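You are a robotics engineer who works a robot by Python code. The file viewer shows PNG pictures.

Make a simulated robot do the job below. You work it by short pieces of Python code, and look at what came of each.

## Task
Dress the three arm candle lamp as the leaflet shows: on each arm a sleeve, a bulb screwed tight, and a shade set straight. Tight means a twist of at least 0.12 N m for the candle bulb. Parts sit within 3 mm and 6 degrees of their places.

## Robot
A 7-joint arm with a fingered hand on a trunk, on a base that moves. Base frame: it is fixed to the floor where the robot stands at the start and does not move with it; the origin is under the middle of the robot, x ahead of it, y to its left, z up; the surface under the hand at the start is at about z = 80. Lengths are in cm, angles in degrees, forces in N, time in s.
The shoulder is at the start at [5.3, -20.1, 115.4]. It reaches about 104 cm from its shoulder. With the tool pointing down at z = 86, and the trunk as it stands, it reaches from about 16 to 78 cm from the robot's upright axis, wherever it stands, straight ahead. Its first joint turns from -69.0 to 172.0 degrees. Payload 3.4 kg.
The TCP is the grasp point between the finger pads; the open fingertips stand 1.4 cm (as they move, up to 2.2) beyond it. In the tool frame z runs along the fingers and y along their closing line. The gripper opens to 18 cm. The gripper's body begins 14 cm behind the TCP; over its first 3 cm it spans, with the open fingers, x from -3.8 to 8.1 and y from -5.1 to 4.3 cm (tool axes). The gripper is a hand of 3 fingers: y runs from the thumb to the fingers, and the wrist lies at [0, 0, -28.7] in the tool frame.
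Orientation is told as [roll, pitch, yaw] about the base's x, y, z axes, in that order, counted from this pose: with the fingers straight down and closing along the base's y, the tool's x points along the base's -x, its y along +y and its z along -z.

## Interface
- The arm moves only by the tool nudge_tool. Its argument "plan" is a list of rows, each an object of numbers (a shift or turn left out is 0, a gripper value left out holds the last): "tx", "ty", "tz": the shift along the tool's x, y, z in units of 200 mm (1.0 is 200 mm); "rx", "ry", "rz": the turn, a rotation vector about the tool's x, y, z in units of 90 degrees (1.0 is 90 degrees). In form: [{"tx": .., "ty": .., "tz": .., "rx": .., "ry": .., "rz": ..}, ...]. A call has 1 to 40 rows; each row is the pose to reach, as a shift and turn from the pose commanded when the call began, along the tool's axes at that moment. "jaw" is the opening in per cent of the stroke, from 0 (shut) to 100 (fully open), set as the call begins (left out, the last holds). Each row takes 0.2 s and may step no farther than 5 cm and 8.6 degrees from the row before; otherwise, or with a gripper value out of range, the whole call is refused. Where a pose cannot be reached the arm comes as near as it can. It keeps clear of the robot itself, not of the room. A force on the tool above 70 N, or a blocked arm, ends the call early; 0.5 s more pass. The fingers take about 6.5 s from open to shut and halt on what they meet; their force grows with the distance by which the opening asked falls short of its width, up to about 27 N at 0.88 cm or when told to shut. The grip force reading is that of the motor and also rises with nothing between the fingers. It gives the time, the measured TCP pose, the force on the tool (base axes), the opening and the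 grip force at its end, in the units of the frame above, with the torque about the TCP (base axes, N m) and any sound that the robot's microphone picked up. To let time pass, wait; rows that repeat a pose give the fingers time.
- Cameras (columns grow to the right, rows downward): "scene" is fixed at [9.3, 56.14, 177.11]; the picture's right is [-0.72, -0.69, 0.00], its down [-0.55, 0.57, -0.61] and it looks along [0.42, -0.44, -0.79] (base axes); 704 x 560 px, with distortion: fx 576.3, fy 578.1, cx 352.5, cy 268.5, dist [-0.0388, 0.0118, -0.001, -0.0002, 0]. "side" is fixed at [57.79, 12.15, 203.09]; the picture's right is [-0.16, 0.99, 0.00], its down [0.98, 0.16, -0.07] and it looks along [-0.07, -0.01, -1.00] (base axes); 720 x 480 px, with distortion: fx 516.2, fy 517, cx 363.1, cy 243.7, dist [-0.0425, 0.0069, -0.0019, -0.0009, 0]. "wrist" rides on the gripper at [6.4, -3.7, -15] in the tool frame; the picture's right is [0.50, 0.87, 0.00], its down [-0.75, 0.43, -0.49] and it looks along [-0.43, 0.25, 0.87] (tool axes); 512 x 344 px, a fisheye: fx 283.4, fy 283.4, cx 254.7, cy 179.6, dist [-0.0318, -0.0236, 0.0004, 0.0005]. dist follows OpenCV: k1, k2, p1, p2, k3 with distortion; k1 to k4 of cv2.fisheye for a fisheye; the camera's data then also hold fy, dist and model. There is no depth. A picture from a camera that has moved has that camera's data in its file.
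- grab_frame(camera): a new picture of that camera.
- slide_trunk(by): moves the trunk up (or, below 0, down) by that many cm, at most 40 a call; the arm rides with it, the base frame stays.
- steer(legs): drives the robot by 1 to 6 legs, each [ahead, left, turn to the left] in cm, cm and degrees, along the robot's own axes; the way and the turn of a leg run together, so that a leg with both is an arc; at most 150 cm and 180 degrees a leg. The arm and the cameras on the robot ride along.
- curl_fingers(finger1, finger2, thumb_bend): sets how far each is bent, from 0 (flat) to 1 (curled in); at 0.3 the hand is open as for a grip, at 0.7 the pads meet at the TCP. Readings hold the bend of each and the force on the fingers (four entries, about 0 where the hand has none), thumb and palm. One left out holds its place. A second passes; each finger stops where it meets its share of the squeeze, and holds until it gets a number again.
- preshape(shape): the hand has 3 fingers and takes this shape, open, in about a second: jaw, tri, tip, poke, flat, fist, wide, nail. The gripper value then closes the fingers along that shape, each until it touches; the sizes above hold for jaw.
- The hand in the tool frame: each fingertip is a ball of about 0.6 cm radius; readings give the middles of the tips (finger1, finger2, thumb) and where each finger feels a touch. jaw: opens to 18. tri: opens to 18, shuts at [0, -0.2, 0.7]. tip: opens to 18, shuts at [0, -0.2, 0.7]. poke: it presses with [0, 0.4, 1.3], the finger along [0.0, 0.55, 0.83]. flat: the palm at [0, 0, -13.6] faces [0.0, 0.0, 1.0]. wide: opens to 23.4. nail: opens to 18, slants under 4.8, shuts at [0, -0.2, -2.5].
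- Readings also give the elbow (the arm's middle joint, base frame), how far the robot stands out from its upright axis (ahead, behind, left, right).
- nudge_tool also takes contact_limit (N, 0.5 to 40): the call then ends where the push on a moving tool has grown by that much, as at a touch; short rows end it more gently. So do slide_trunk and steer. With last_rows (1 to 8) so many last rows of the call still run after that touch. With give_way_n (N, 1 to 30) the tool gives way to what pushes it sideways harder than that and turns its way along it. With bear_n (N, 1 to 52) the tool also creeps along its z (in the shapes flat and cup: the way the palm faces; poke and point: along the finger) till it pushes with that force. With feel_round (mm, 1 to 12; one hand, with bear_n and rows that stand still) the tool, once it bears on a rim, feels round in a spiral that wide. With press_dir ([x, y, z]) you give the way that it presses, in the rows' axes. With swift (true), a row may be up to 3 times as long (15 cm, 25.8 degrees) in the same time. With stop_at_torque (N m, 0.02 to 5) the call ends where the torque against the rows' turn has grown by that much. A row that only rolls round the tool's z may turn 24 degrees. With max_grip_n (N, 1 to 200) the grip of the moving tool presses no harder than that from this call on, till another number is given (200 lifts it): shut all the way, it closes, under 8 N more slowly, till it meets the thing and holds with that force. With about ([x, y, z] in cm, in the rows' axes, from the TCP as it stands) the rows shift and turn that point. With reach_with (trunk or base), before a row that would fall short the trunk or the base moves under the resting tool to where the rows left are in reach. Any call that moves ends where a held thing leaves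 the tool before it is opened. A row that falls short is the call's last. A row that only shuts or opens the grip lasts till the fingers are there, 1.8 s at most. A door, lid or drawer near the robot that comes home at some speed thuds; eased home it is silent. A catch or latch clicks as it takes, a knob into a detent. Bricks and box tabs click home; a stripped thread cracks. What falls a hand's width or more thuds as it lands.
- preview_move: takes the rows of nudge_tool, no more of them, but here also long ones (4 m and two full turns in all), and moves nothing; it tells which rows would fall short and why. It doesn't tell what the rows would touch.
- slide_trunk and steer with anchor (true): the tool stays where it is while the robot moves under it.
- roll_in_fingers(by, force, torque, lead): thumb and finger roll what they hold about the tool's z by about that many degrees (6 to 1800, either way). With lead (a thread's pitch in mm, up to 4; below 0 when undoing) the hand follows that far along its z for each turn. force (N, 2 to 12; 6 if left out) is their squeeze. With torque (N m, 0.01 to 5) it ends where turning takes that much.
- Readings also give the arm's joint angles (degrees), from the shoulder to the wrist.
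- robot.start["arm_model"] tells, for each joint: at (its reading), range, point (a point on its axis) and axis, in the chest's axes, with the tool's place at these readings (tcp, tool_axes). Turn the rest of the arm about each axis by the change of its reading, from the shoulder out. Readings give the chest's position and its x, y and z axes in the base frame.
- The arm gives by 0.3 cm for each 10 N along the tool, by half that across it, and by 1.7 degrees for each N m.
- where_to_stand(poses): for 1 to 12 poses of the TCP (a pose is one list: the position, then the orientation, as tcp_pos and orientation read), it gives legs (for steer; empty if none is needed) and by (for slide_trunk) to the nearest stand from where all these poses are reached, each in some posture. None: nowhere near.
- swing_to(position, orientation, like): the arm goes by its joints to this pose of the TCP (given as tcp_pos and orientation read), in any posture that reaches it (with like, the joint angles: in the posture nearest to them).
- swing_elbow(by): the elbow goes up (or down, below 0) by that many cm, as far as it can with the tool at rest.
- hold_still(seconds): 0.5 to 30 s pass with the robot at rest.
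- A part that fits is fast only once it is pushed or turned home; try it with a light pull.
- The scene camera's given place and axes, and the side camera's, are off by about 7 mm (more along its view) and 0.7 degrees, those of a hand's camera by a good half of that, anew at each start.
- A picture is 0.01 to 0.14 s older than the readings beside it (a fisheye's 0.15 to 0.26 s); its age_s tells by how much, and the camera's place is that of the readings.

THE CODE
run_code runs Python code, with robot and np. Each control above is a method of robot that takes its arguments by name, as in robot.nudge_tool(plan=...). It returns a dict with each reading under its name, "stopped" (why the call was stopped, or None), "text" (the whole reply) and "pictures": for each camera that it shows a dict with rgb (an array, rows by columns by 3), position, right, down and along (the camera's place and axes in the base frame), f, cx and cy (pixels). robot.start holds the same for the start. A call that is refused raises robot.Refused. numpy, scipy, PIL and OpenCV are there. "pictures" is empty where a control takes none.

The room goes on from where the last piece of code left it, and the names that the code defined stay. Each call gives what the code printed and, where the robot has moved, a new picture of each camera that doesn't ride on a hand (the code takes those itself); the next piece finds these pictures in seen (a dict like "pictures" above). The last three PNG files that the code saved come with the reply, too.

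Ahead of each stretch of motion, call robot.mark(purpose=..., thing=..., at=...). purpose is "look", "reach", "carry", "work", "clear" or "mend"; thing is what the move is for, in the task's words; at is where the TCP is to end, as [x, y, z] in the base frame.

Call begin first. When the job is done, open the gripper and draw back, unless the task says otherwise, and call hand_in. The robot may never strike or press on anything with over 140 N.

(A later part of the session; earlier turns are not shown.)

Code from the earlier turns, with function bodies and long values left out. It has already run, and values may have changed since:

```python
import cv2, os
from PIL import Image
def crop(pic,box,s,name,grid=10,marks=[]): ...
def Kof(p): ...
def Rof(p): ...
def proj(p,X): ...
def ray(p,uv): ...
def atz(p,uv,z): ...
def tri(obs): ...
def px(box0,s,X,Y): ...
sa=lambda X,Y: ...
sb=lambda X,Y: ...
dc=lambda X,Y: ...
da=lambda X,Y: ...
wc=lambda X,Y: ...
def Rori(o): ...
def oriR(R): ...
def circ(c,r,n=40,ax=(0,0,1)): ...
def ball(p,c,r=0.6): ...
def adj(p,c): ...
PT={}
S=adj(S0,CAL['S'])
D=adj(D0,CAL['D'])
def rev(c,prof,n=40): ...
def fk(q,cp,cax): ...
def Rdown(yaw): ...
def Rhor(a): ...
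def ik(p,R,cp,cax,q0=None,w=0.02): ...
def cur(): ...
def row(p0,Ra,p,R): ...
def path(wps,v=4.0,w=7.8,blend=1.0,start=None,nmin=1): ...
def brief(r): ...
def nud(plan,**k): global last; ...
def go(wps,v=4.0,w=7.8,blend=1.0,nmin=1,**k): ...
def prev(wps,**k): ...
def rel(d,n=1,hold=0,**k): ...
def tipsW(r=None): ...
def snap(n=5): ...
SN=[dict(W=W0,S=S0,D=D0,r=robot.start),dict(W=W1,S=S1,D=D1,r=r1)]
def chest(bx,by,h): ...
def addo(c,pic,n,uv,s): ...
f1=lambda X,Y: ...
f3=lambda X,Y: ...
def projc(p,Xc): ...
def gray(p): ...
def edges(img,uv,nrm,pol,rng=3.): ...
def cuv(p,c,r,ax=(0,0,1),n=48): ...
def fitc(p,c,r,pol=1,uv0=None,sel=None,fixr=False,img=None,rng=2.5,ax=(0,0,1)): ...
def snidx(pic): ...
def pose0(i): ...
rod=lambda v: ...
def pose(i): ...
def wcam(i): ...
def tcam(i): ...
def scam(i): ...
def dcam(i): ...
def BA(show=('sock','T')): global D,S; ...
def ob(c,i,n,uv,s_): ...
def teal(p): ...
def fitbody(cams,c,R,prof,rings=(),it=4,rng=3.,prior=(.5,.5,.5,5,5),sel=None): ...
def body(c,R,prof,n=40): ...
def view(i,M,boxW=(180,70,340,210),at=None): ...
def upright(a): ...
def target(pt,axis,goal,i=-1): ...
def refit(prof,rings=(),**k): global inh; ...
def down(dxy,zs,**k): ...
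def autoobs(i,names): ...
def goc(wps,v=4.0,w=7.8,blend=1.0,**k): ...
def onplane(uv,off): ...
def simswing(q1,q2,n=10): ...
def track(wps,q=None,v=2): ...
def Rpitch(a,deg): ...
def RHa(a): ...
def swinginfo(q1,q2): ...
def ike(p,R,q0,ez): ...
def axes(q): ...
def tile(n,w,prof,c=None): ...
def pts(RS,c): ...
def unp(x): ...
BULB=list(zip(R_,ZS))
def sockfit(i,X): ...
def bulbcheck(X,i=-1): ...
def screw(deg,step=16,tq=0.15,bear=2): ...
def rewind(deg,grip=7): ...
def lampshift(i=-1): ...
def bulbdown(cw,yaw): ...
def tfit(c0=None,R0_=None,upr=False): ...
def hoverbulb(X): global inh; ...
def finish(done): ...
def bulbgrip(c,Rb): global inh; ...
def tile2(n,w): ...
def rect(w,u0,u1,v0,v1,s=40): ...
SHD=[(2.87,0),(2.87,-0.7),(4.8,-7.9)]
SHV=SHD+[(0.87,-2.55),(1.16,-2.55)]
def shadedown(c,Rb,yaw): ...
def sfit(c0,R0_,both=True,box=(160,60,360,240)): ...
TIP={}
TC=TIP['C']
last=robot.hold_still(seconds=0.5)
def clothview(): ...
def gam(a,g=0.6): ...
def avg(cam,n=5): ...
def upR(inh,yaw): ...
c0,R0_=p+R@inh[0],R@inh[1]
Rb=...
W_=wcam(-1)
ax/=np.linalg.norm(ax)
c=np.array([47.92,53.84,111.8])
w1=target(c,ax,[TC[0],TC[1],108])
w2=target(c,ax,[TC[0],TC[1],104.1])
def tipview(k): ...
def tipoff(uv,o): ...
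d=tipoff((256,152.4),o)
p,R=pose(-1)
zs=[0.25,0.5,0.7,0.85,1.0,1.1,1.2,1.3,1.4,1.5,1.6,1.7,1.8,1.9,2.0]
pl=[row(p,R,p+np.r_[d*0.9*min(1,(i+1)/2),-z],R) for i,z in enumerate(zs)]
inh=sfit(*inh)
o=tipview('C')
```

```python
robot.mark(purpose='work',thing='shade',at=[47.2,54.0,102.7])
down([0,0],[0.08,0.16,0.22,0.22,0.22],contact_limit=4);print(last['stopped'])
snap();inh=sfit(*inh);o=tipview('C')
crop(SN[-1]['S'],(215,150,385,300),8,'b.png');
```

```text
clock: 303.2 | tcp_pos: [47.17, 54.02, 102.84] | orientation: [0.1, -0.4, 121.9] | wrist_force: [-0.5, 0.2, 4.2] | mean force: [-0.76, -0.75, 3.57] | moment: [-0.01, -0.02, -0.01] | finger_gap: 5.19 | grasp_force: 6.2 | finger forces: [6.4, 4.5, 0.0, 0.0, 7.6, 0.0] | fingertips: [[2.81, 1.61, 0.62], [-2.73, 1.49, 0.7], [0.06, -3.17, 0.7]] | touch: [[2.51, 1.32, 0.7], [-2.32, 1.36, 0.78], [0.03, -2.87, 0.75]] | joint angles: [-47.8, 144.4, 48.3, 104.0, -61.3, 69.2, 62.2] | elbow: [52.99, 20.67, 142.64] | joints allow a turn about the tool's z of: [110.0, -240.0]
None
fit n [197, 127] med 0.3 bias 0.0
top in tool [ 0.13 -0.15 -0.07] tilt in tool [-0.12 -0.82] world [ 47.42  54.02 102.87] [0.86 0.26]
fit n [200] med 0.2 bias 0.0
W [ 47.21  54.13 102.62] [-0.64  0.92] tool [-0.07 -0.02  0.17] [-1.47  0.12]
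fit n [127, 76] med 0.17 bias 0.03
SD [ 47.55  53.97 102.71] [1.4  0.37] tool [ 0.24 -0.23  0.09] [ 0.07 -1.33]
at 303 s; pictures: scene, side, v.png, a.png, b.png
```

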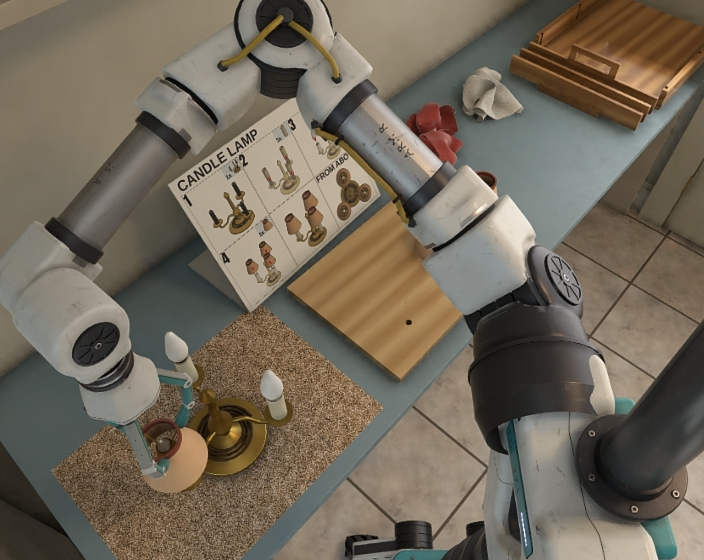

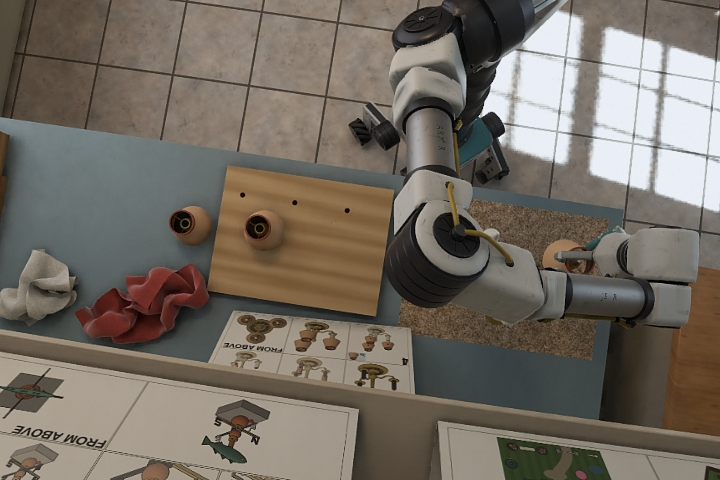

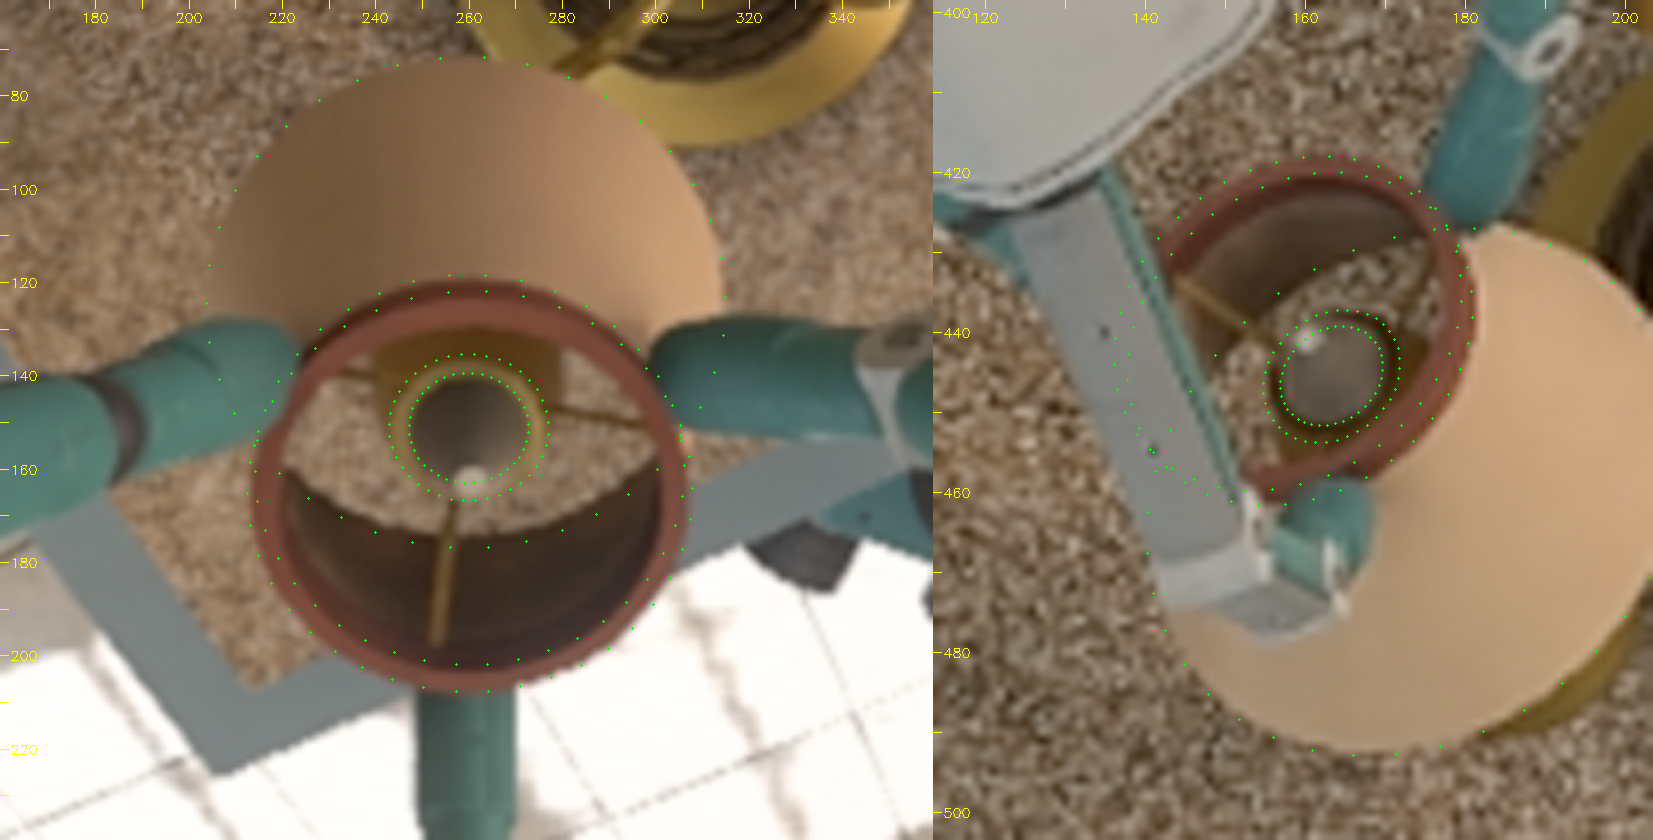

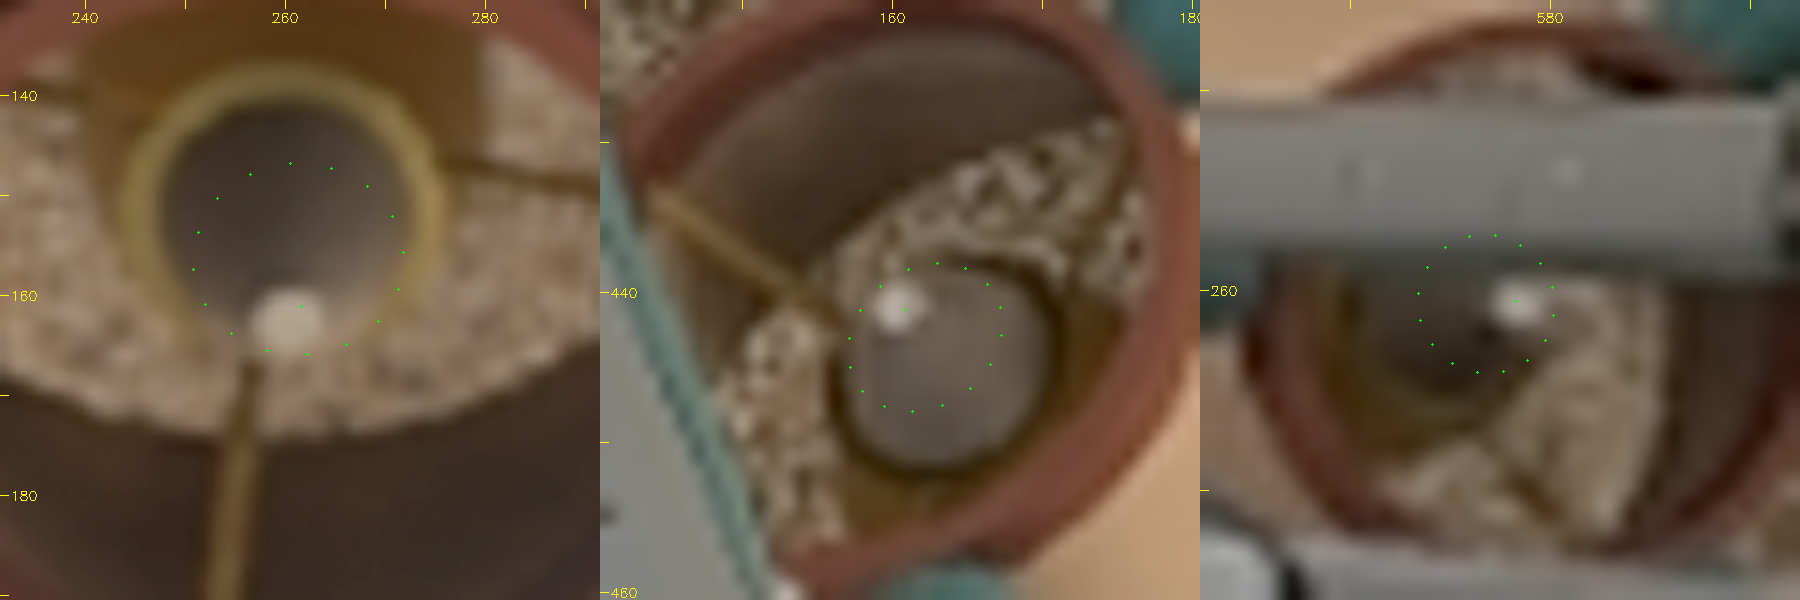

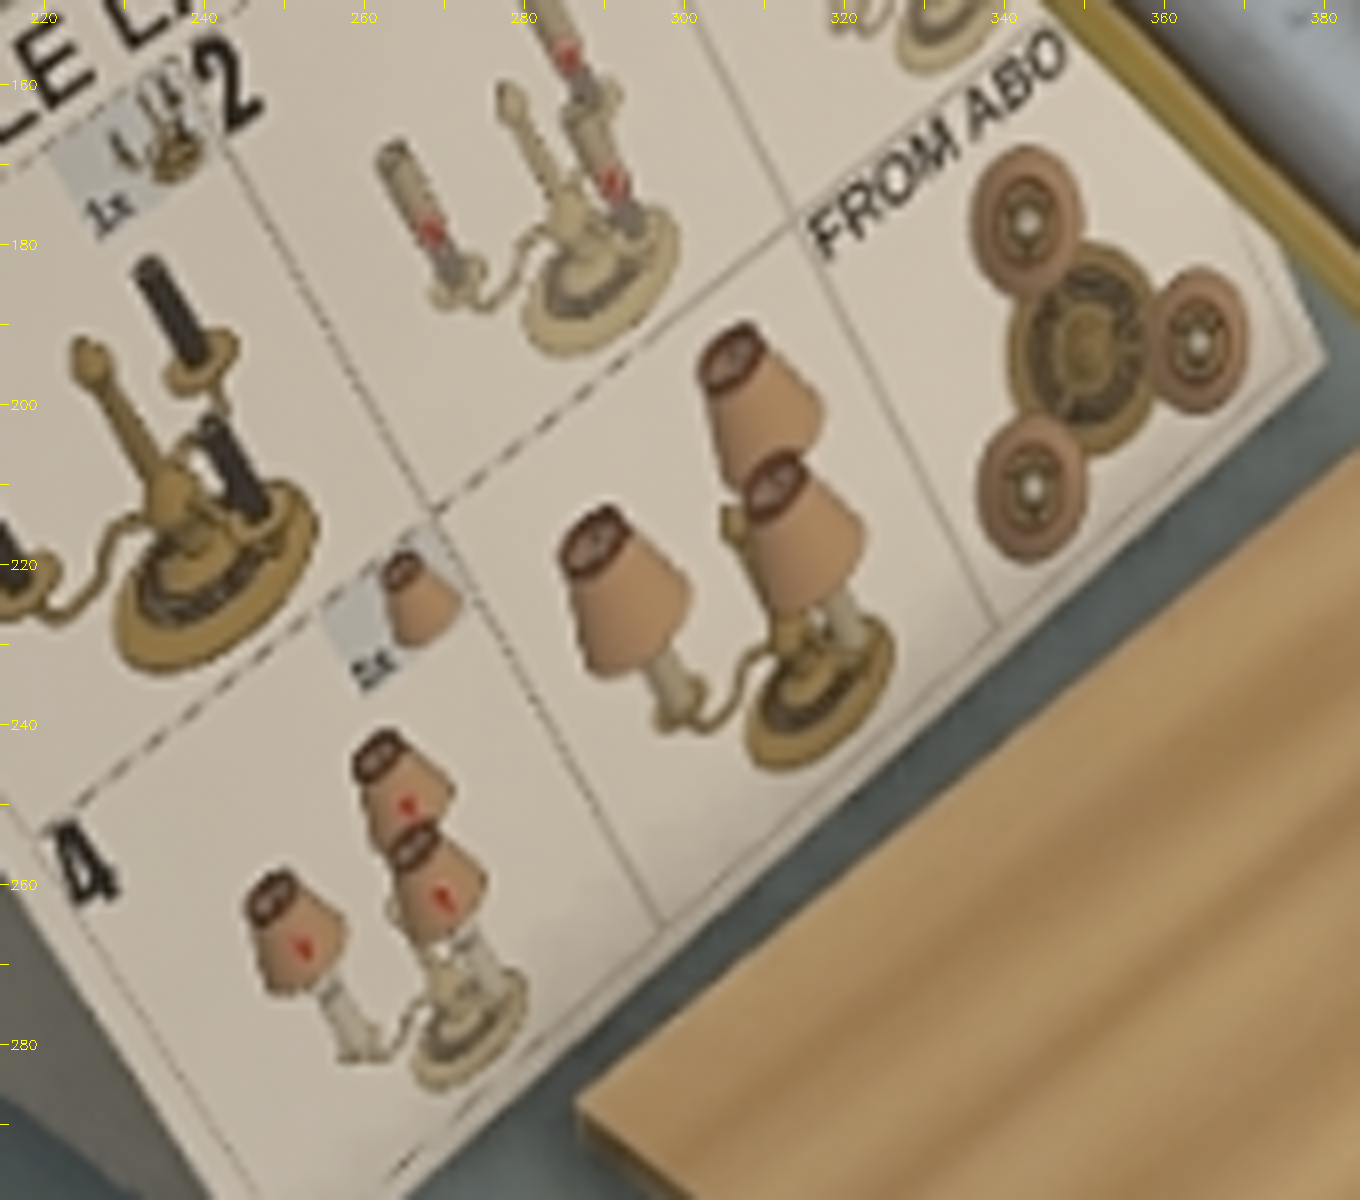

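```python
from scipy.ndimage import map_coordinates
def spoke(q,c,Rb=np.eye(3)):
    g=q['rgb'].astype(float);g=g[...,0]+g[...,1]-1.2*g[...,2];A=np.arange(0,360,2);sc=[]
    for a in np.radians(A):
        P=np.array([[r*np.cos(a),r*np.sin(a),z] for r,z in ((1.5,-2.2),(1.8,-1.7),(2.05,-1.3))])@Rb.T+c;uv=proj(q,P)
        sc.append(map_coordinates(g,[uv[:,1],uv[:,0]],order=1).mean())
    s=np.array(sc).reshape(3,60).mean(0);return A[s.argmax()],(s.max()-np.median(s)).round(1)
ims=[]
for n in ('sh2','sh1'):
    c,Rb=fitbody([scam(-6),dcam(-1)],PT[n],np.eye(3),SHD,rng=3,it=6);print(n,PT[n],c,np.degrees(Rb[:2,2]),spoke(dcam(-1),c));PT[n]=c
    u,v=proj(dcam(-1),c)[0].astype(int);ims.append(crop(dcam(-1),(u-30,v-30,u+35,v+30),10,None,marks=[proj(dcam(-1),body(c,Rb,SHV))]))
Image.fromarray(np.hstack(ims)).save('a.png')
p,R=cur()
for yw in (60,90):
    wp=[(p+[0,0,5],None),([50,40,109],Rdown(116)),([52,5,108],Rdown((122+yw)/2)),(PT['sh2']+[0,4,10],Rdown(yw)),(PT['sh2']+[0,0,4.7],Rdown(yw))];pr=prev(wp,v=4)
```

```text
fit n [94, 86] med 0.18 bias 0.14
sh2 [ 51.67 -29.54  88.  ] [ 51.7  -29.15  87.81] [0.26 3.48] (np.int64(6), np.float64(13.4))
fit n [80, 77] med 0.24 bias 0.06
sh1 [ 50.14 -12.12  89.64] [ 50.03 -12.    89.54] [-0.78  0.92] (np.int64(8), np.float64(17.0))
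26 would fall short: row 13, 14, 15, 16, 17, 18, 19, 20, 21, 22, 23 (row 13: joint 1, 6 at its end (1 is at the shoulder); short by 2.1 cm and 1.0 degrees; another posture of the arm reaches the last pose; with reach_with the robot looks for a place from which the rows are in reach)
fingertips at the last pose, as now bent (base frame): [[48.9, -30.8, 91.9], [51.8, -26.1, 91.9], [54.5, -30.8, 91.9]]
26 would fall short: row 13, 14, 15, 16, 17, 18, 19, 20, 21, 22, 23 (row 13: joint 1, 6 at its end (1 is at the shoulder); short by 2.1 cm and 1.0 degrees; another posture of the arm reaches the last pose; with reach_with the robot looks for a place from which the rows are in reach)
fingertips at the last pose, as now bent (base frame): [[50.1, -31.9, 91.9], [50.2, -26.4, 91.9], [54.9, -29.2, 91.9]]
at 303 s; pictures: scene, side, a.png
```

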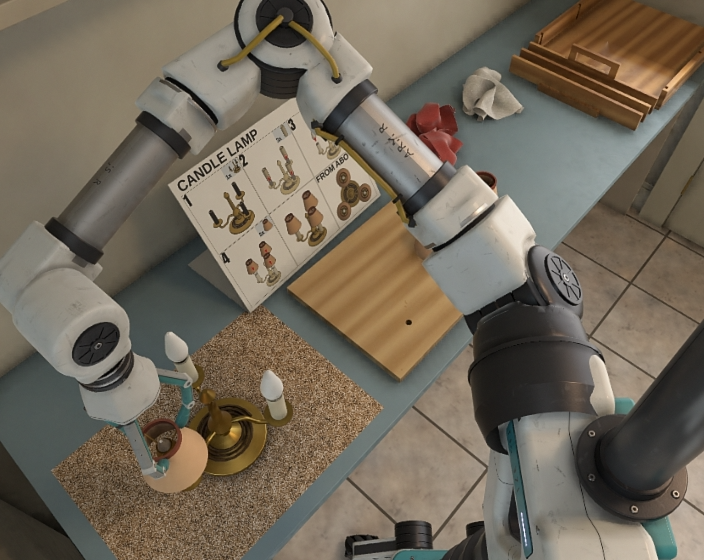

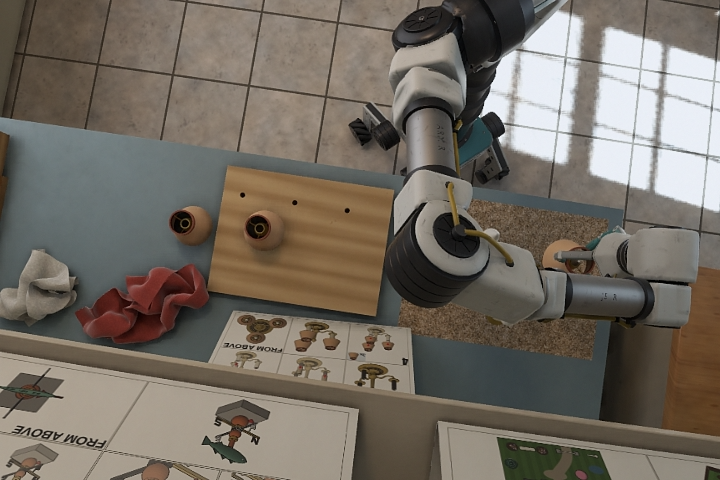

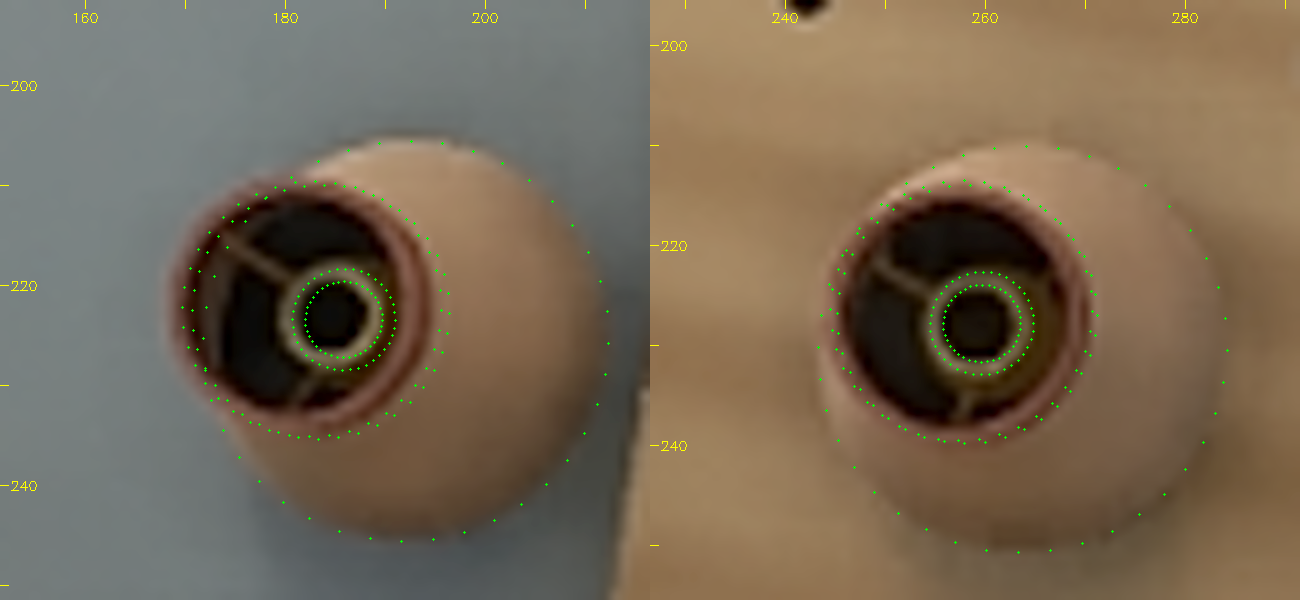

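```python
PT['sh2']=np.array([51.65,-29.52,87.95]);PT['sh1']=np.array([50.1,-12.08,89.62])
p,R=cur();ok=[]
for yw in (60,100):
  for xm,zm in ((52,112),(56,112),(60,112),(60,108),(52,117),(56,117),(64,110),(46,112)):
    wp=[(p+[0,0,5],None),([(p[0]+xm)/2,38,(110+zm)/2],Rdown(116)),([xm,10,zm],Rdown((122+yw)/2)),(PT['sh2']+[1,4,10],Rdown(yw)),(PT['sh2']+[0,0,4.7],Rdown(yw))]
    pl=path(wp,v=4)[0];t=robot.preview_move(plan=pl)['text'];print(yw,xm,zm,len(pl),t[:170].split('\n')[0])
```

```text
60 52 112 26 would fall short: row 11, 12, 13, 14, 15, 16, 17, 18, 19, 20, 21, 22, 23, 24 (row 11: joint 1, 6 at its end (1 is at the shoulder); short by 1.0 cm and 1.0 degrees; anoth
60 56 112 26 would fall short: row 11, 12, 13, 14, 15, 16, 17, 18, 19, 20, 21, 22, 23, 24 (row 11: joint 1, 6 at its end (1 is at the shoulder); short by 1.0 cm and 1.0 degrees; anoth
60 60 112 27 would fall short: row 12, 13, 14, 15, 16, 17, 18, 19, 20, 21, 22, 23, 24, 25, 26 (row 12: joint 6 at its end (1 is at the shoulder); short by 3.6 cm and 3.0 degrees; anot
60 60 108 26 would fall short: row 14, 15, 16, 17, 18, 19, 20 (row 14: joint 1, 6 at its end (1 is at the shoulder); short by 2.0 cm and 2.0 degrees; another posture of the arm reache
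60 52 117 27 every row is in reach
60 56 117 27 every row is in reach
60 64 110 27 would fall short: row 14, 15, 16, 17, 18, 19, 20, 21 (row 14: joint 1, 6 at its end (1 is at the shoulder); short by 4.0 cm and 3.0 degrees; another posture of the arm re
60 46 112 26 would fall short: row 11, 12, 13, 14, 15, 16, 17, 18, 19, 20, 21, 22, 23, 24, 25, 26 (row 11: joint 6 at its end (1 is at the shoulder); short by 2.9 cm and 3.0 degrees; 
100 52 112 26 would fall short: row 11, 12, 13, 14, 15, 16, 17, 18, 19, 20, 21, 22, 23, 24 (row 11: joint 1, 6 at its end (1 is at the shoulder); short by 1.0 cm and 0.0 degrees; anoth
100 56 112 26 would fall short: row 11, 12, 13, 14, 15, 16, 17, 18, 19, 20, 21, 22, 23, 24 (row 11: joint 1, 6 at its end (1 is at the shoulder); short by 1.0 cm and 0.0 degrees; anoth
100 60 112 27 would fall short: row 12, 13, 14, 15, 16, 17, 18, 19, 20, 21, 22, 23, 24, 25 (row 12: joint 6 at its end (1 is at the shoulder); short by 3.6 cm and 1.0 degrees; another 
100 60 108 26 would fall short: row 14, 15, 16, 17, 18, 19, 20 (row 14: joint 1, 6 at its end (1 is at the shoulder); short by 2.0 cm and 1.0 degrees; another posture of the arm reache
100 52 117 27 every row is in reach
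100 56 117 27 every row is in reach
100 64 110 27 would fall short: row 14, 15, 16, 17, 18, 19, 20, 21, 22 (row 14: joint 1, 6 at its end (1 is at the shoulder); short by 4.0 cm and 1.0 degrees; another posture of the ar
100 46 112 26 would fall short: row 11, 12, 13, 14, 15, 16, 17, 18, 19, 20, 21, 22, 23, 24, 25, 26 (row 11: joint 6 at its end (1 is at the shoulder); short by 2.9 cm and 1.0 degrees;
at 303 s; pictures: scene, side
```

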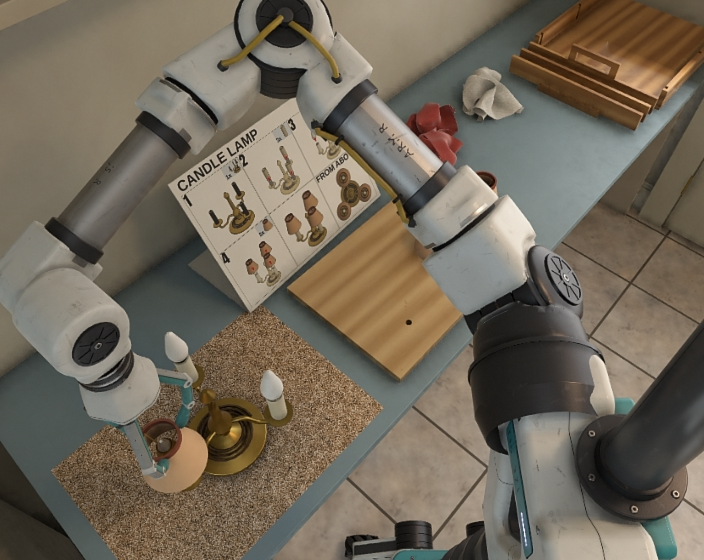

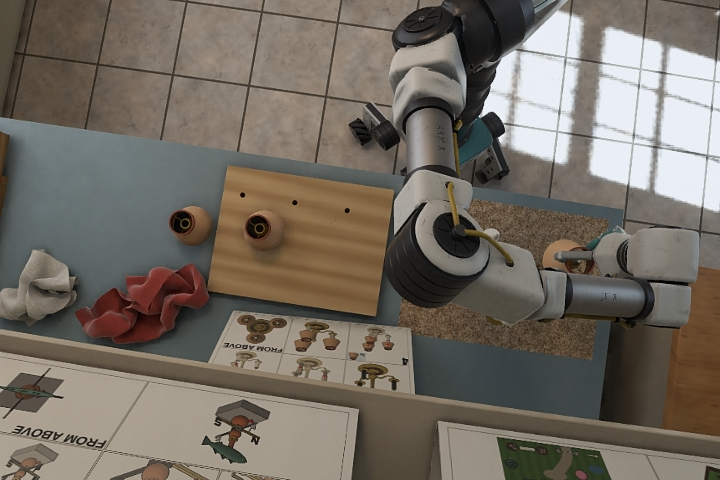

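```python
def release(up=6.0):
    p,R=cur();robot.mark(purpose='clear',thing='shade',at=[float(x) for x in p+[0,0,up]])
    zs=[0.1,0.15,0.15,0.2,0.5,1.3,2.8,up-1.4,up]
    nud([row(p,R,p+[0,0,z],R) for z in zs],jaw=42)
release();snap()
def check(k,cams=None,name='a.png'):
    T=np.array(TIP[k]);cams=cams or [scam(-1),dcam(-1)]
    c,Rb=fitbody(cams,T+[0,0,0.87],np.eye(3),SHD,rng=3,it=6,prior=(.5,.5,.3,4,4));print(k,'top-tip',c-T,'tilt',np.degrees(Rb[:2,2]))
    ims=[]
    for q in cams:
        M=proj(q,body(c,Rb,SHV));u,v=M.mean(0).round().astype(int);h=75 if q['model']=='fisheye' else 50
        im=crop(q,(u-h,v-h,u+h,v+h),600//(2*h),None,marks=[M]);ims.append(cv2.copyMakeBorder(im,0,600-im.shape[0],0,0,0))
    Image.fromarray(np.hstack(ims)).save(name);return c,Rb
check('C');check('C',[wcam(-1)],'b.png');
```

```text
clock: 305.7 | tcp_pos: [47.23, 54.13, 108.76] | orientation: [0.1, -0.4, 121.9] | wrist_force: [0.0, -0.1, 1.4] | moment: [0.01, -0.01, -0.01] | finger_gap: 7.55 | grasp_force: 0.0 | finger forces: [0.1, 0.0, 0.0, 0.0, 0.0, 0.1] | fingertips: [[3.84, 2.15, 0.7], [-3.81, 2.25, 0.67], [0.06, -4.43, 0.65]] | joint angles: [-43.0, 144.3, 50.1, 101.6, -56.7, 75.1, 59.8] | elbow: [51.55, 19.54, 145.03] | joints allow a turn about the tool's z of: [110.0, -240.0]
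fit n [141, 72] med 0.15 bias 0.04
C top-tip [0.14 0.03 0.84] tilt [0.78 0.27]
fit n [179] med 0.21 bias -0.0
C top-tip [ 0.31 -0.04  0.93] tilt [ 3.08 -0.44]
at 306 s; pictures: scene, side, a.png, b.png
```

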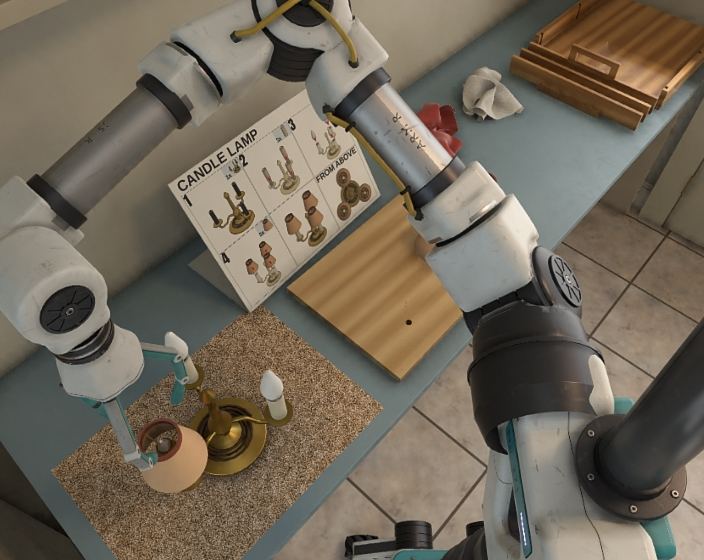

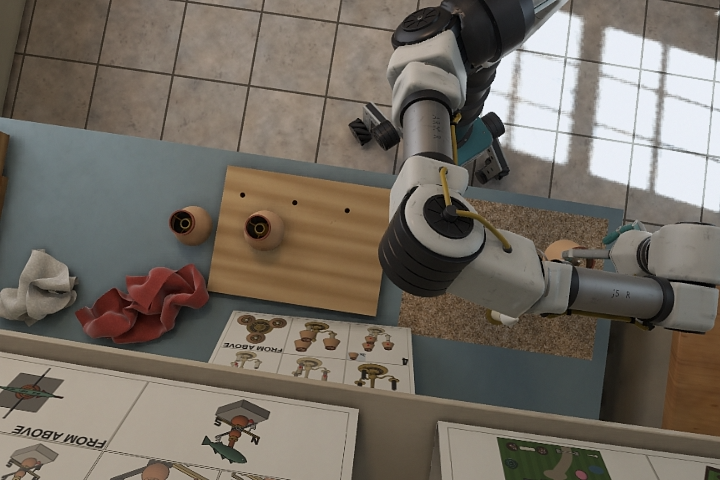

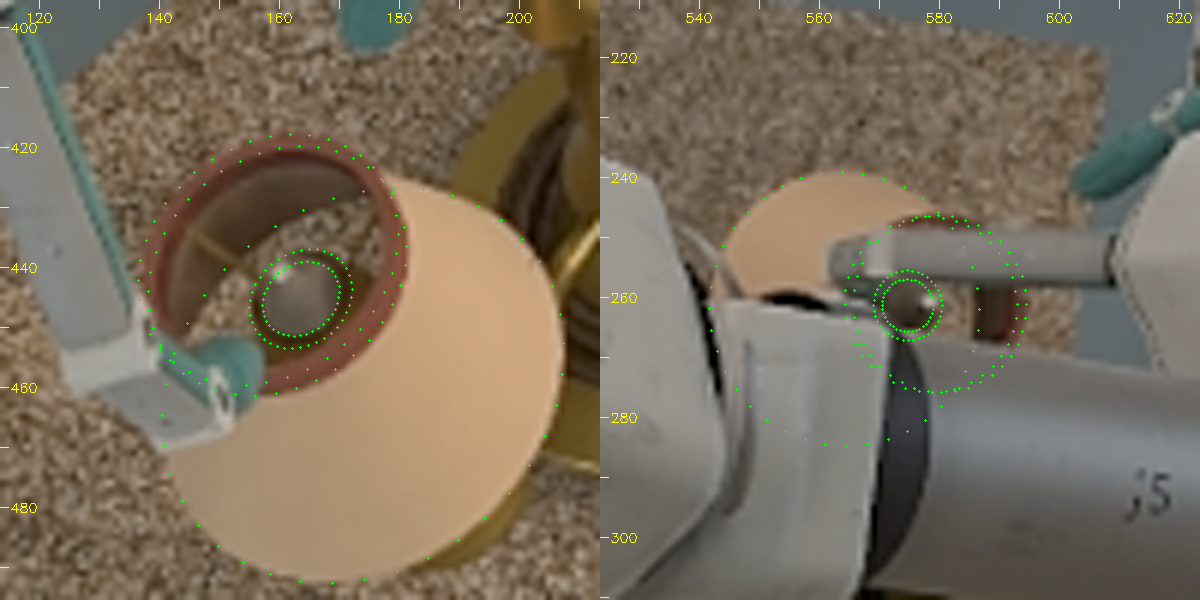

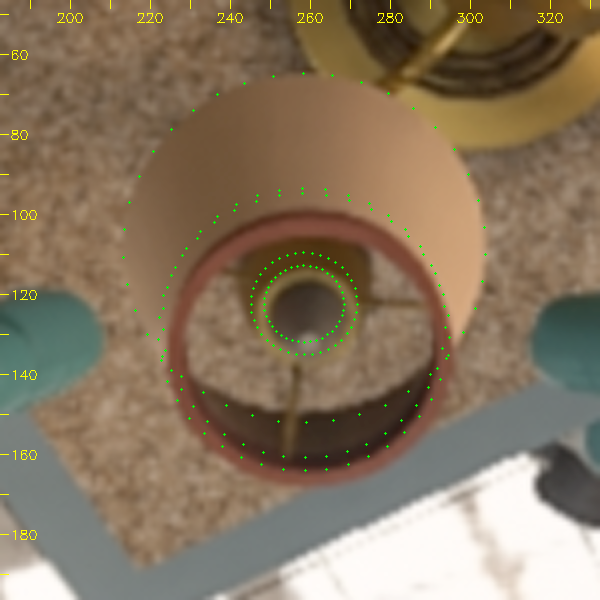

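```python
for n in ('sh2','sh1'): print(n,spoke(dcam(-1),PT[n]))
p,R=cur();yw=85;res=[]
for xm,zm in ((52,114),(52,115.5),(52,117),(54,117),(52,118.5),(52,120)):
    wp=[([(p[0]+xm)/2,38,(110+zm)/2],Rdown(116)),([xm,10,zm],Rdown((122+yw)/2)),(PT['sh2']+[0.5,4,10],Rdown(yw)),(PT['sh2']+[0,0,4.7],Rdown(yw))]
    pl=path(wp,v=4)[0];t=robot.preview_move(plan=pl)['text'];print(yw,xm,zm,len(pl),t[:170].split('\n')[0]);res.append((pl,'every row is in reach' in t))
good=[i for i in range(1,len(res)) if res[i][1] and res[i-1][1]]
if good:
    robot.mark(purpose='reach',thing='shade',at=[float(x) for x in PT['sh2']+[0,0,0.2]])
    pl=res[good[0]][0];nud(pl+[pl[-1]]*2);snap()
    c,Rb=fitbody([wcam(-1),S,D],PT['sh2'],np.eye(3),SHD,rng=3.5,it=6);print(c,np.degrees(Rb[:2,2]));view(-1,[body(c,Rb,SHV)],boxW=(160,40,360,220))
```

```text
sh2 (np.int64(0), np.float64(22.2))
sh1 (np.int64(8), np.float64(21.9))
85 52 114 25 would fall short: row 10 (row 10: joint 6 at its end (1 is at the shoulder); short by 3.8 cm and 2.0 degrees; another posture of the arm reaches the last pose; with reach
85 52 115.5 25 every row is in reach
85 52 117 26 every row is in reach
85 54 117 26 every row is in reach
85 52 118.5 26 every row is in reach
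85 52 120 26 every row is in reach
clock: 313.1 | tcp_pos: [51.61, -29.51, 92.84] | orientation: [-0.3, 0.1, 84.8] | wrist_force: [-0.1, 1.3, 0.5] | mean force: [-0.02, 0.09, 0.03] | moment: [0.0, -0.01, -0.01] | finger_gap: 7.55 | grasp_force: 0.1 | finger forces: [0.0, 0.0, 0.0, 0.1, 0.0, 0.1] | fingertips: [[3.84, 2.15, 0.7], [-3.81, 2.25, 0.67], [0.06, -4.43, 0.65]] | joint angles: [83.9, 142.7, -95.3, 81.9, -82.0, 80.0, -13.7] | elbow: [16.54, -20.71, 127.31] | joints allow a turn about the tool's z of: [190.0, -150.0]
fit n [205, 91, 75] med 0.2 bias 0.03
[ 51.85 -29.29  87.81] [-0.05  0.57]
at 313 s; pictures: scene, side, v.png
```

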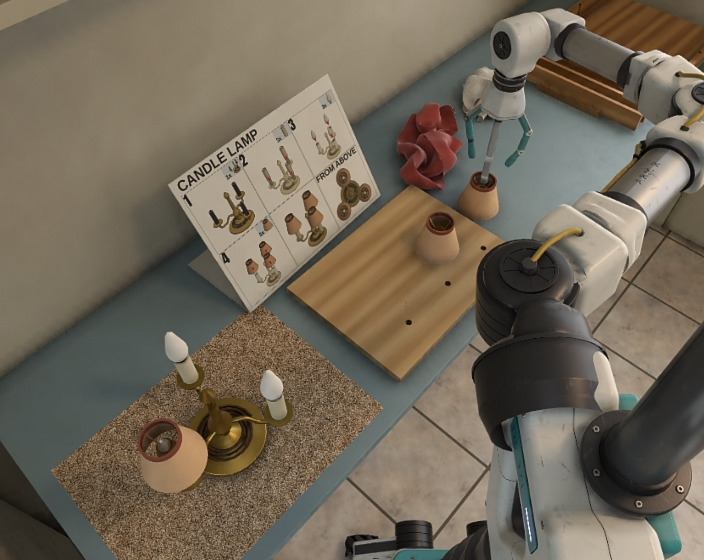

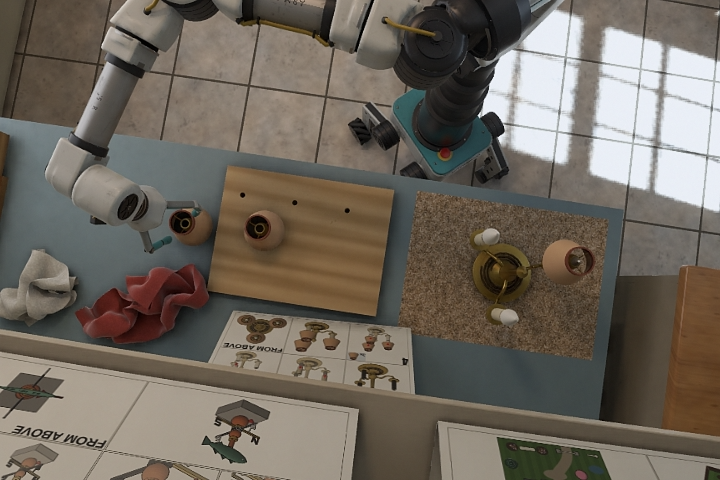

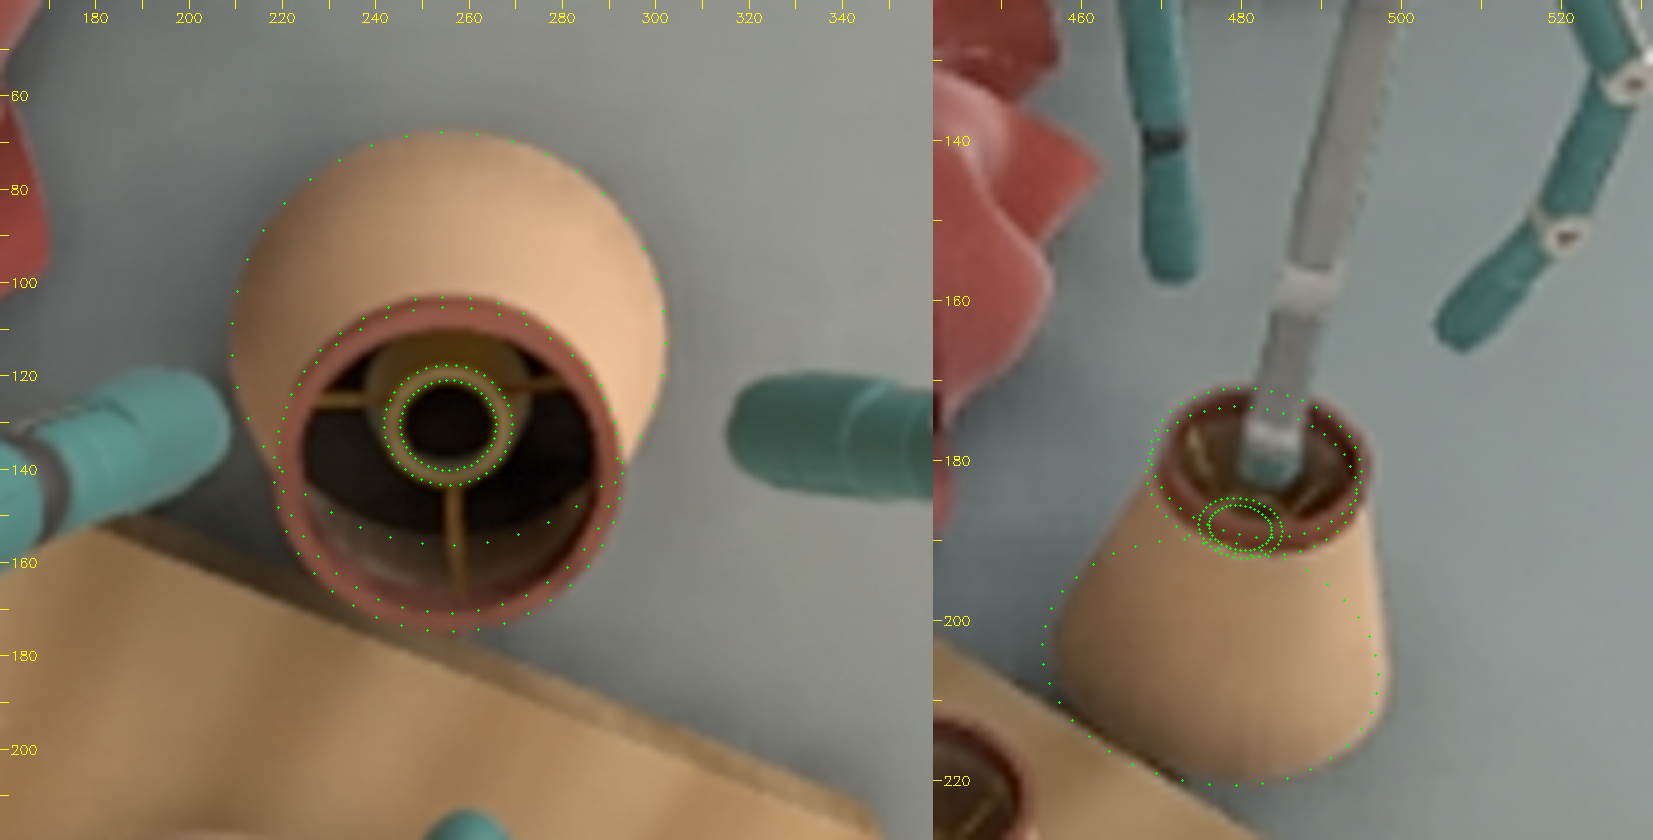

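```python
check('C',name='b.png')
c2=np.array([51.85,-29.31,87.9])
inh=shadedown(c2,np.eye(3),85)
```

```text
fit n [146, 96] med 0.24 bias -0.03
C top-tip [0.41 0.14 0.72] tilt [2.88 1.04]
clock: 314.6 | tcp_pos: [51.89, -29.5, 88.12] | orientation: [0.3, -0.1, 84.8] | wrist_force: [-0.4, 0.0, -0.6] | moment: [-0.05, 0.03, -0.02] | finger_gap: 6.69 | grasp_force: 0.0 | finger forces: [0.0, 0.1, 0.0, 0.1, 0.0, 0.0] | fingertips: [[3.36, 1.99, 0.62], [-3.49, 1.95, 0.79], [0.01, -3.87, 0.76]] | joint angles: [87.2, 140.6, -101.0, 80.2, -83.8, 76.6, -13.4] | elbow: [17.61, -21.06, 125.36] | joints allow a turn about the tool's z of: [190.0, -150.0]
fit n [223, 94] med 0.2 bias 0.0
top in tool [0.08 0.17 0.48] tilt in tool [-0.74  0.6 ] world [ 51.75 -29.58  87.64] [-0.2  0.7]
at 315 s; pictures: scene, side, b.png, v.png
```

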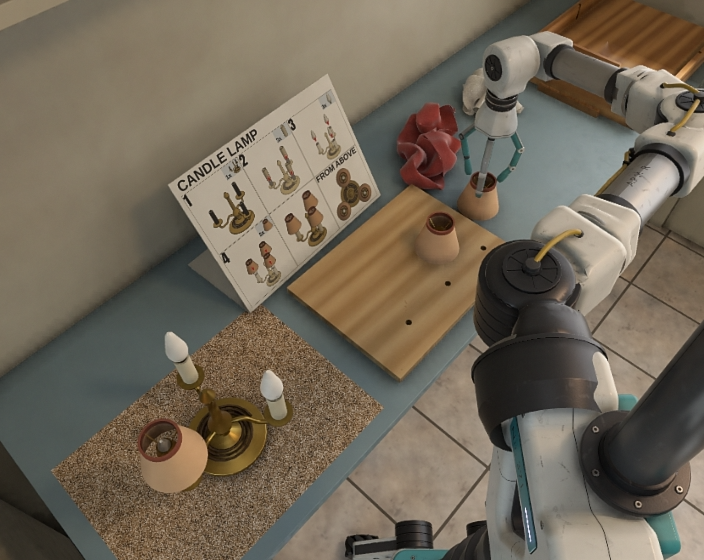

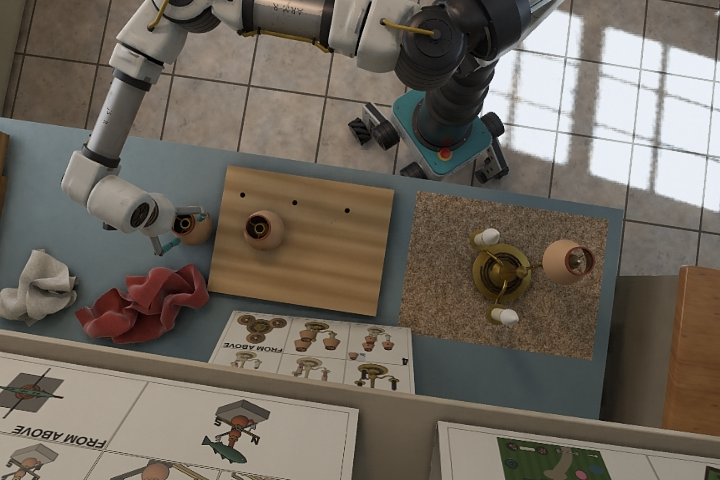

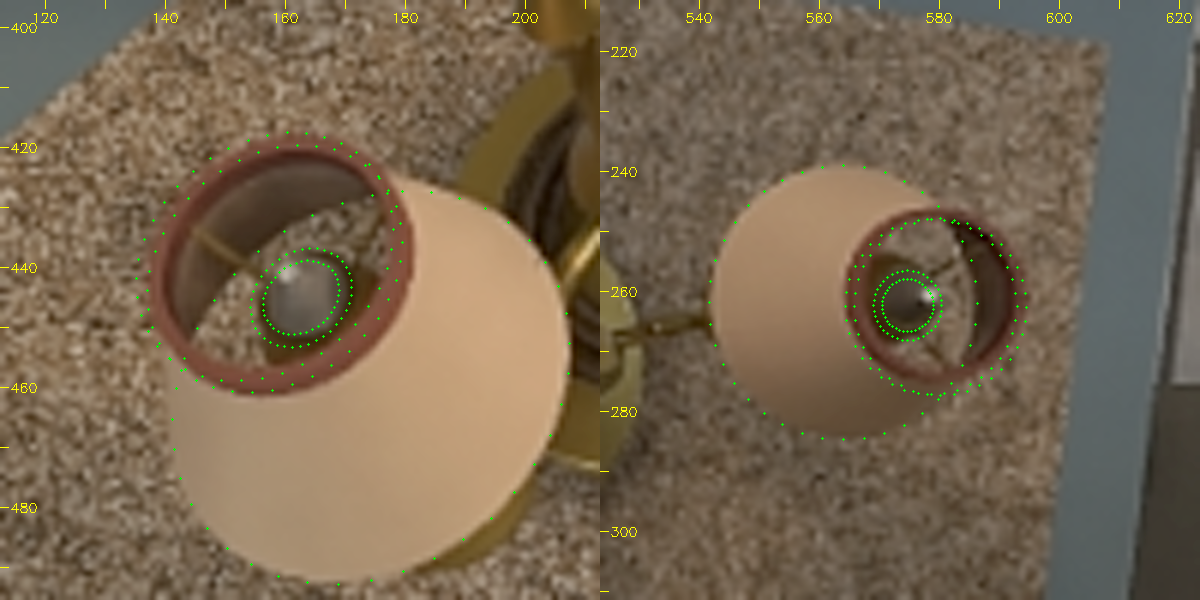

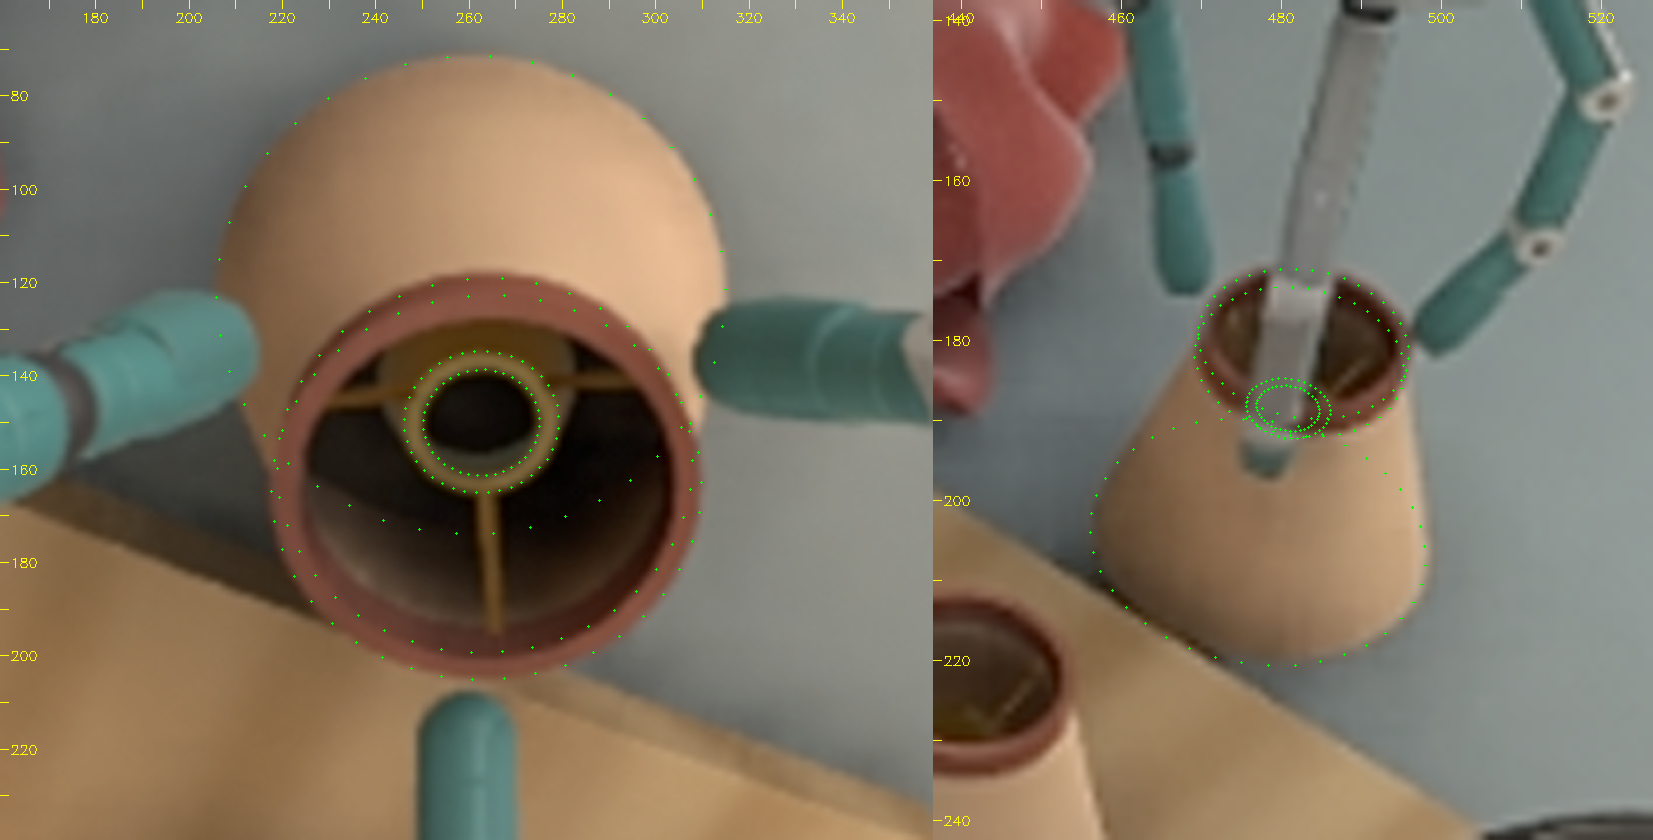

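```python
nud([dict(tx=0.06/20,ty=0.15/20,tz=0.3/20)]*6,jaw=0,max_grip_n=6);snap();inh=sfit(np.array([0,0,0.15]),np.diag([1.,-1,-1]))
TB=np.array(TIP['B']);p,R=cur()
for xm,zm in ((56,112),(54,110),(58,112)):
    wp=[(p+[0,0,5],None),(p+[1,4,14],None),([xm,10,zm],Rdown(96)),([TB[0],TB[1]-8,112],Rdown(105)),([TB[0],TB[1],111.8],Rdown(106))]
    prev(wp,v=3.6)
```

```text
clock: 315.9 | tcp_pos: [51.88, -29.38, 87.75] | orientation: [0.3, -0.1, 84.8] | wrist_force: [0.7, -0.4, 0.7] | mean force: [0.04, 0.16, 0.56] | moment: [-0.01, 0.04, 0.01] | finger_gap: 5.25 | grasp_force: 6.5 | finger forces: [5.5, 5.0, 0.1, 0.0, 5.6, 0.0] | fingertips: [[2.85, 1.75, 0.66], [-2.67, 1.58, 0.76], [0.05, -3.17, 0.74]] | touch: [[2.66, 1.38, 0.81], [-2.39, 1.51, 0.88], [-0.13, -2.8, 0.8]] | joint angles: [87.5, 140.7, -101.5, 80.2, -83.9, 76.3, -13.5] | elbow: [17.66, -20.97, 125.17] | joints allow a turn about the tool's z of: [190.0, -150.0]
fit n [208, 88] med 0.2 bias 0.0
top in tool [-0.    0.07  0.01] tilt in tool [-0.95  0.81] world [ 51.78 -29.42  87.79] [-0.49  0.99]
26 every row is in reach
fingertips at the last pose, as now bent (base frame): [[59.2, 40.0, 111.0], [57.7, 45.4, 111.0], [63.1, 44.2, 111.0]]
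26 every row is in reach
fingertips at the last pose, as now bent (base frame): [[59.2, 40.0, 111.0], [57.7, 45.4, 111.0], [63.1, 44.2, 111.0]]
26 every row is in reach
fingertips at the last pose, as now bent (base frame): [[59.2, 40.0, 111.0], [57.7, 45.4, 111.0], [63.1, 44.2, 111.0]]
at 316 s; pictures: scene, side, v.png
```

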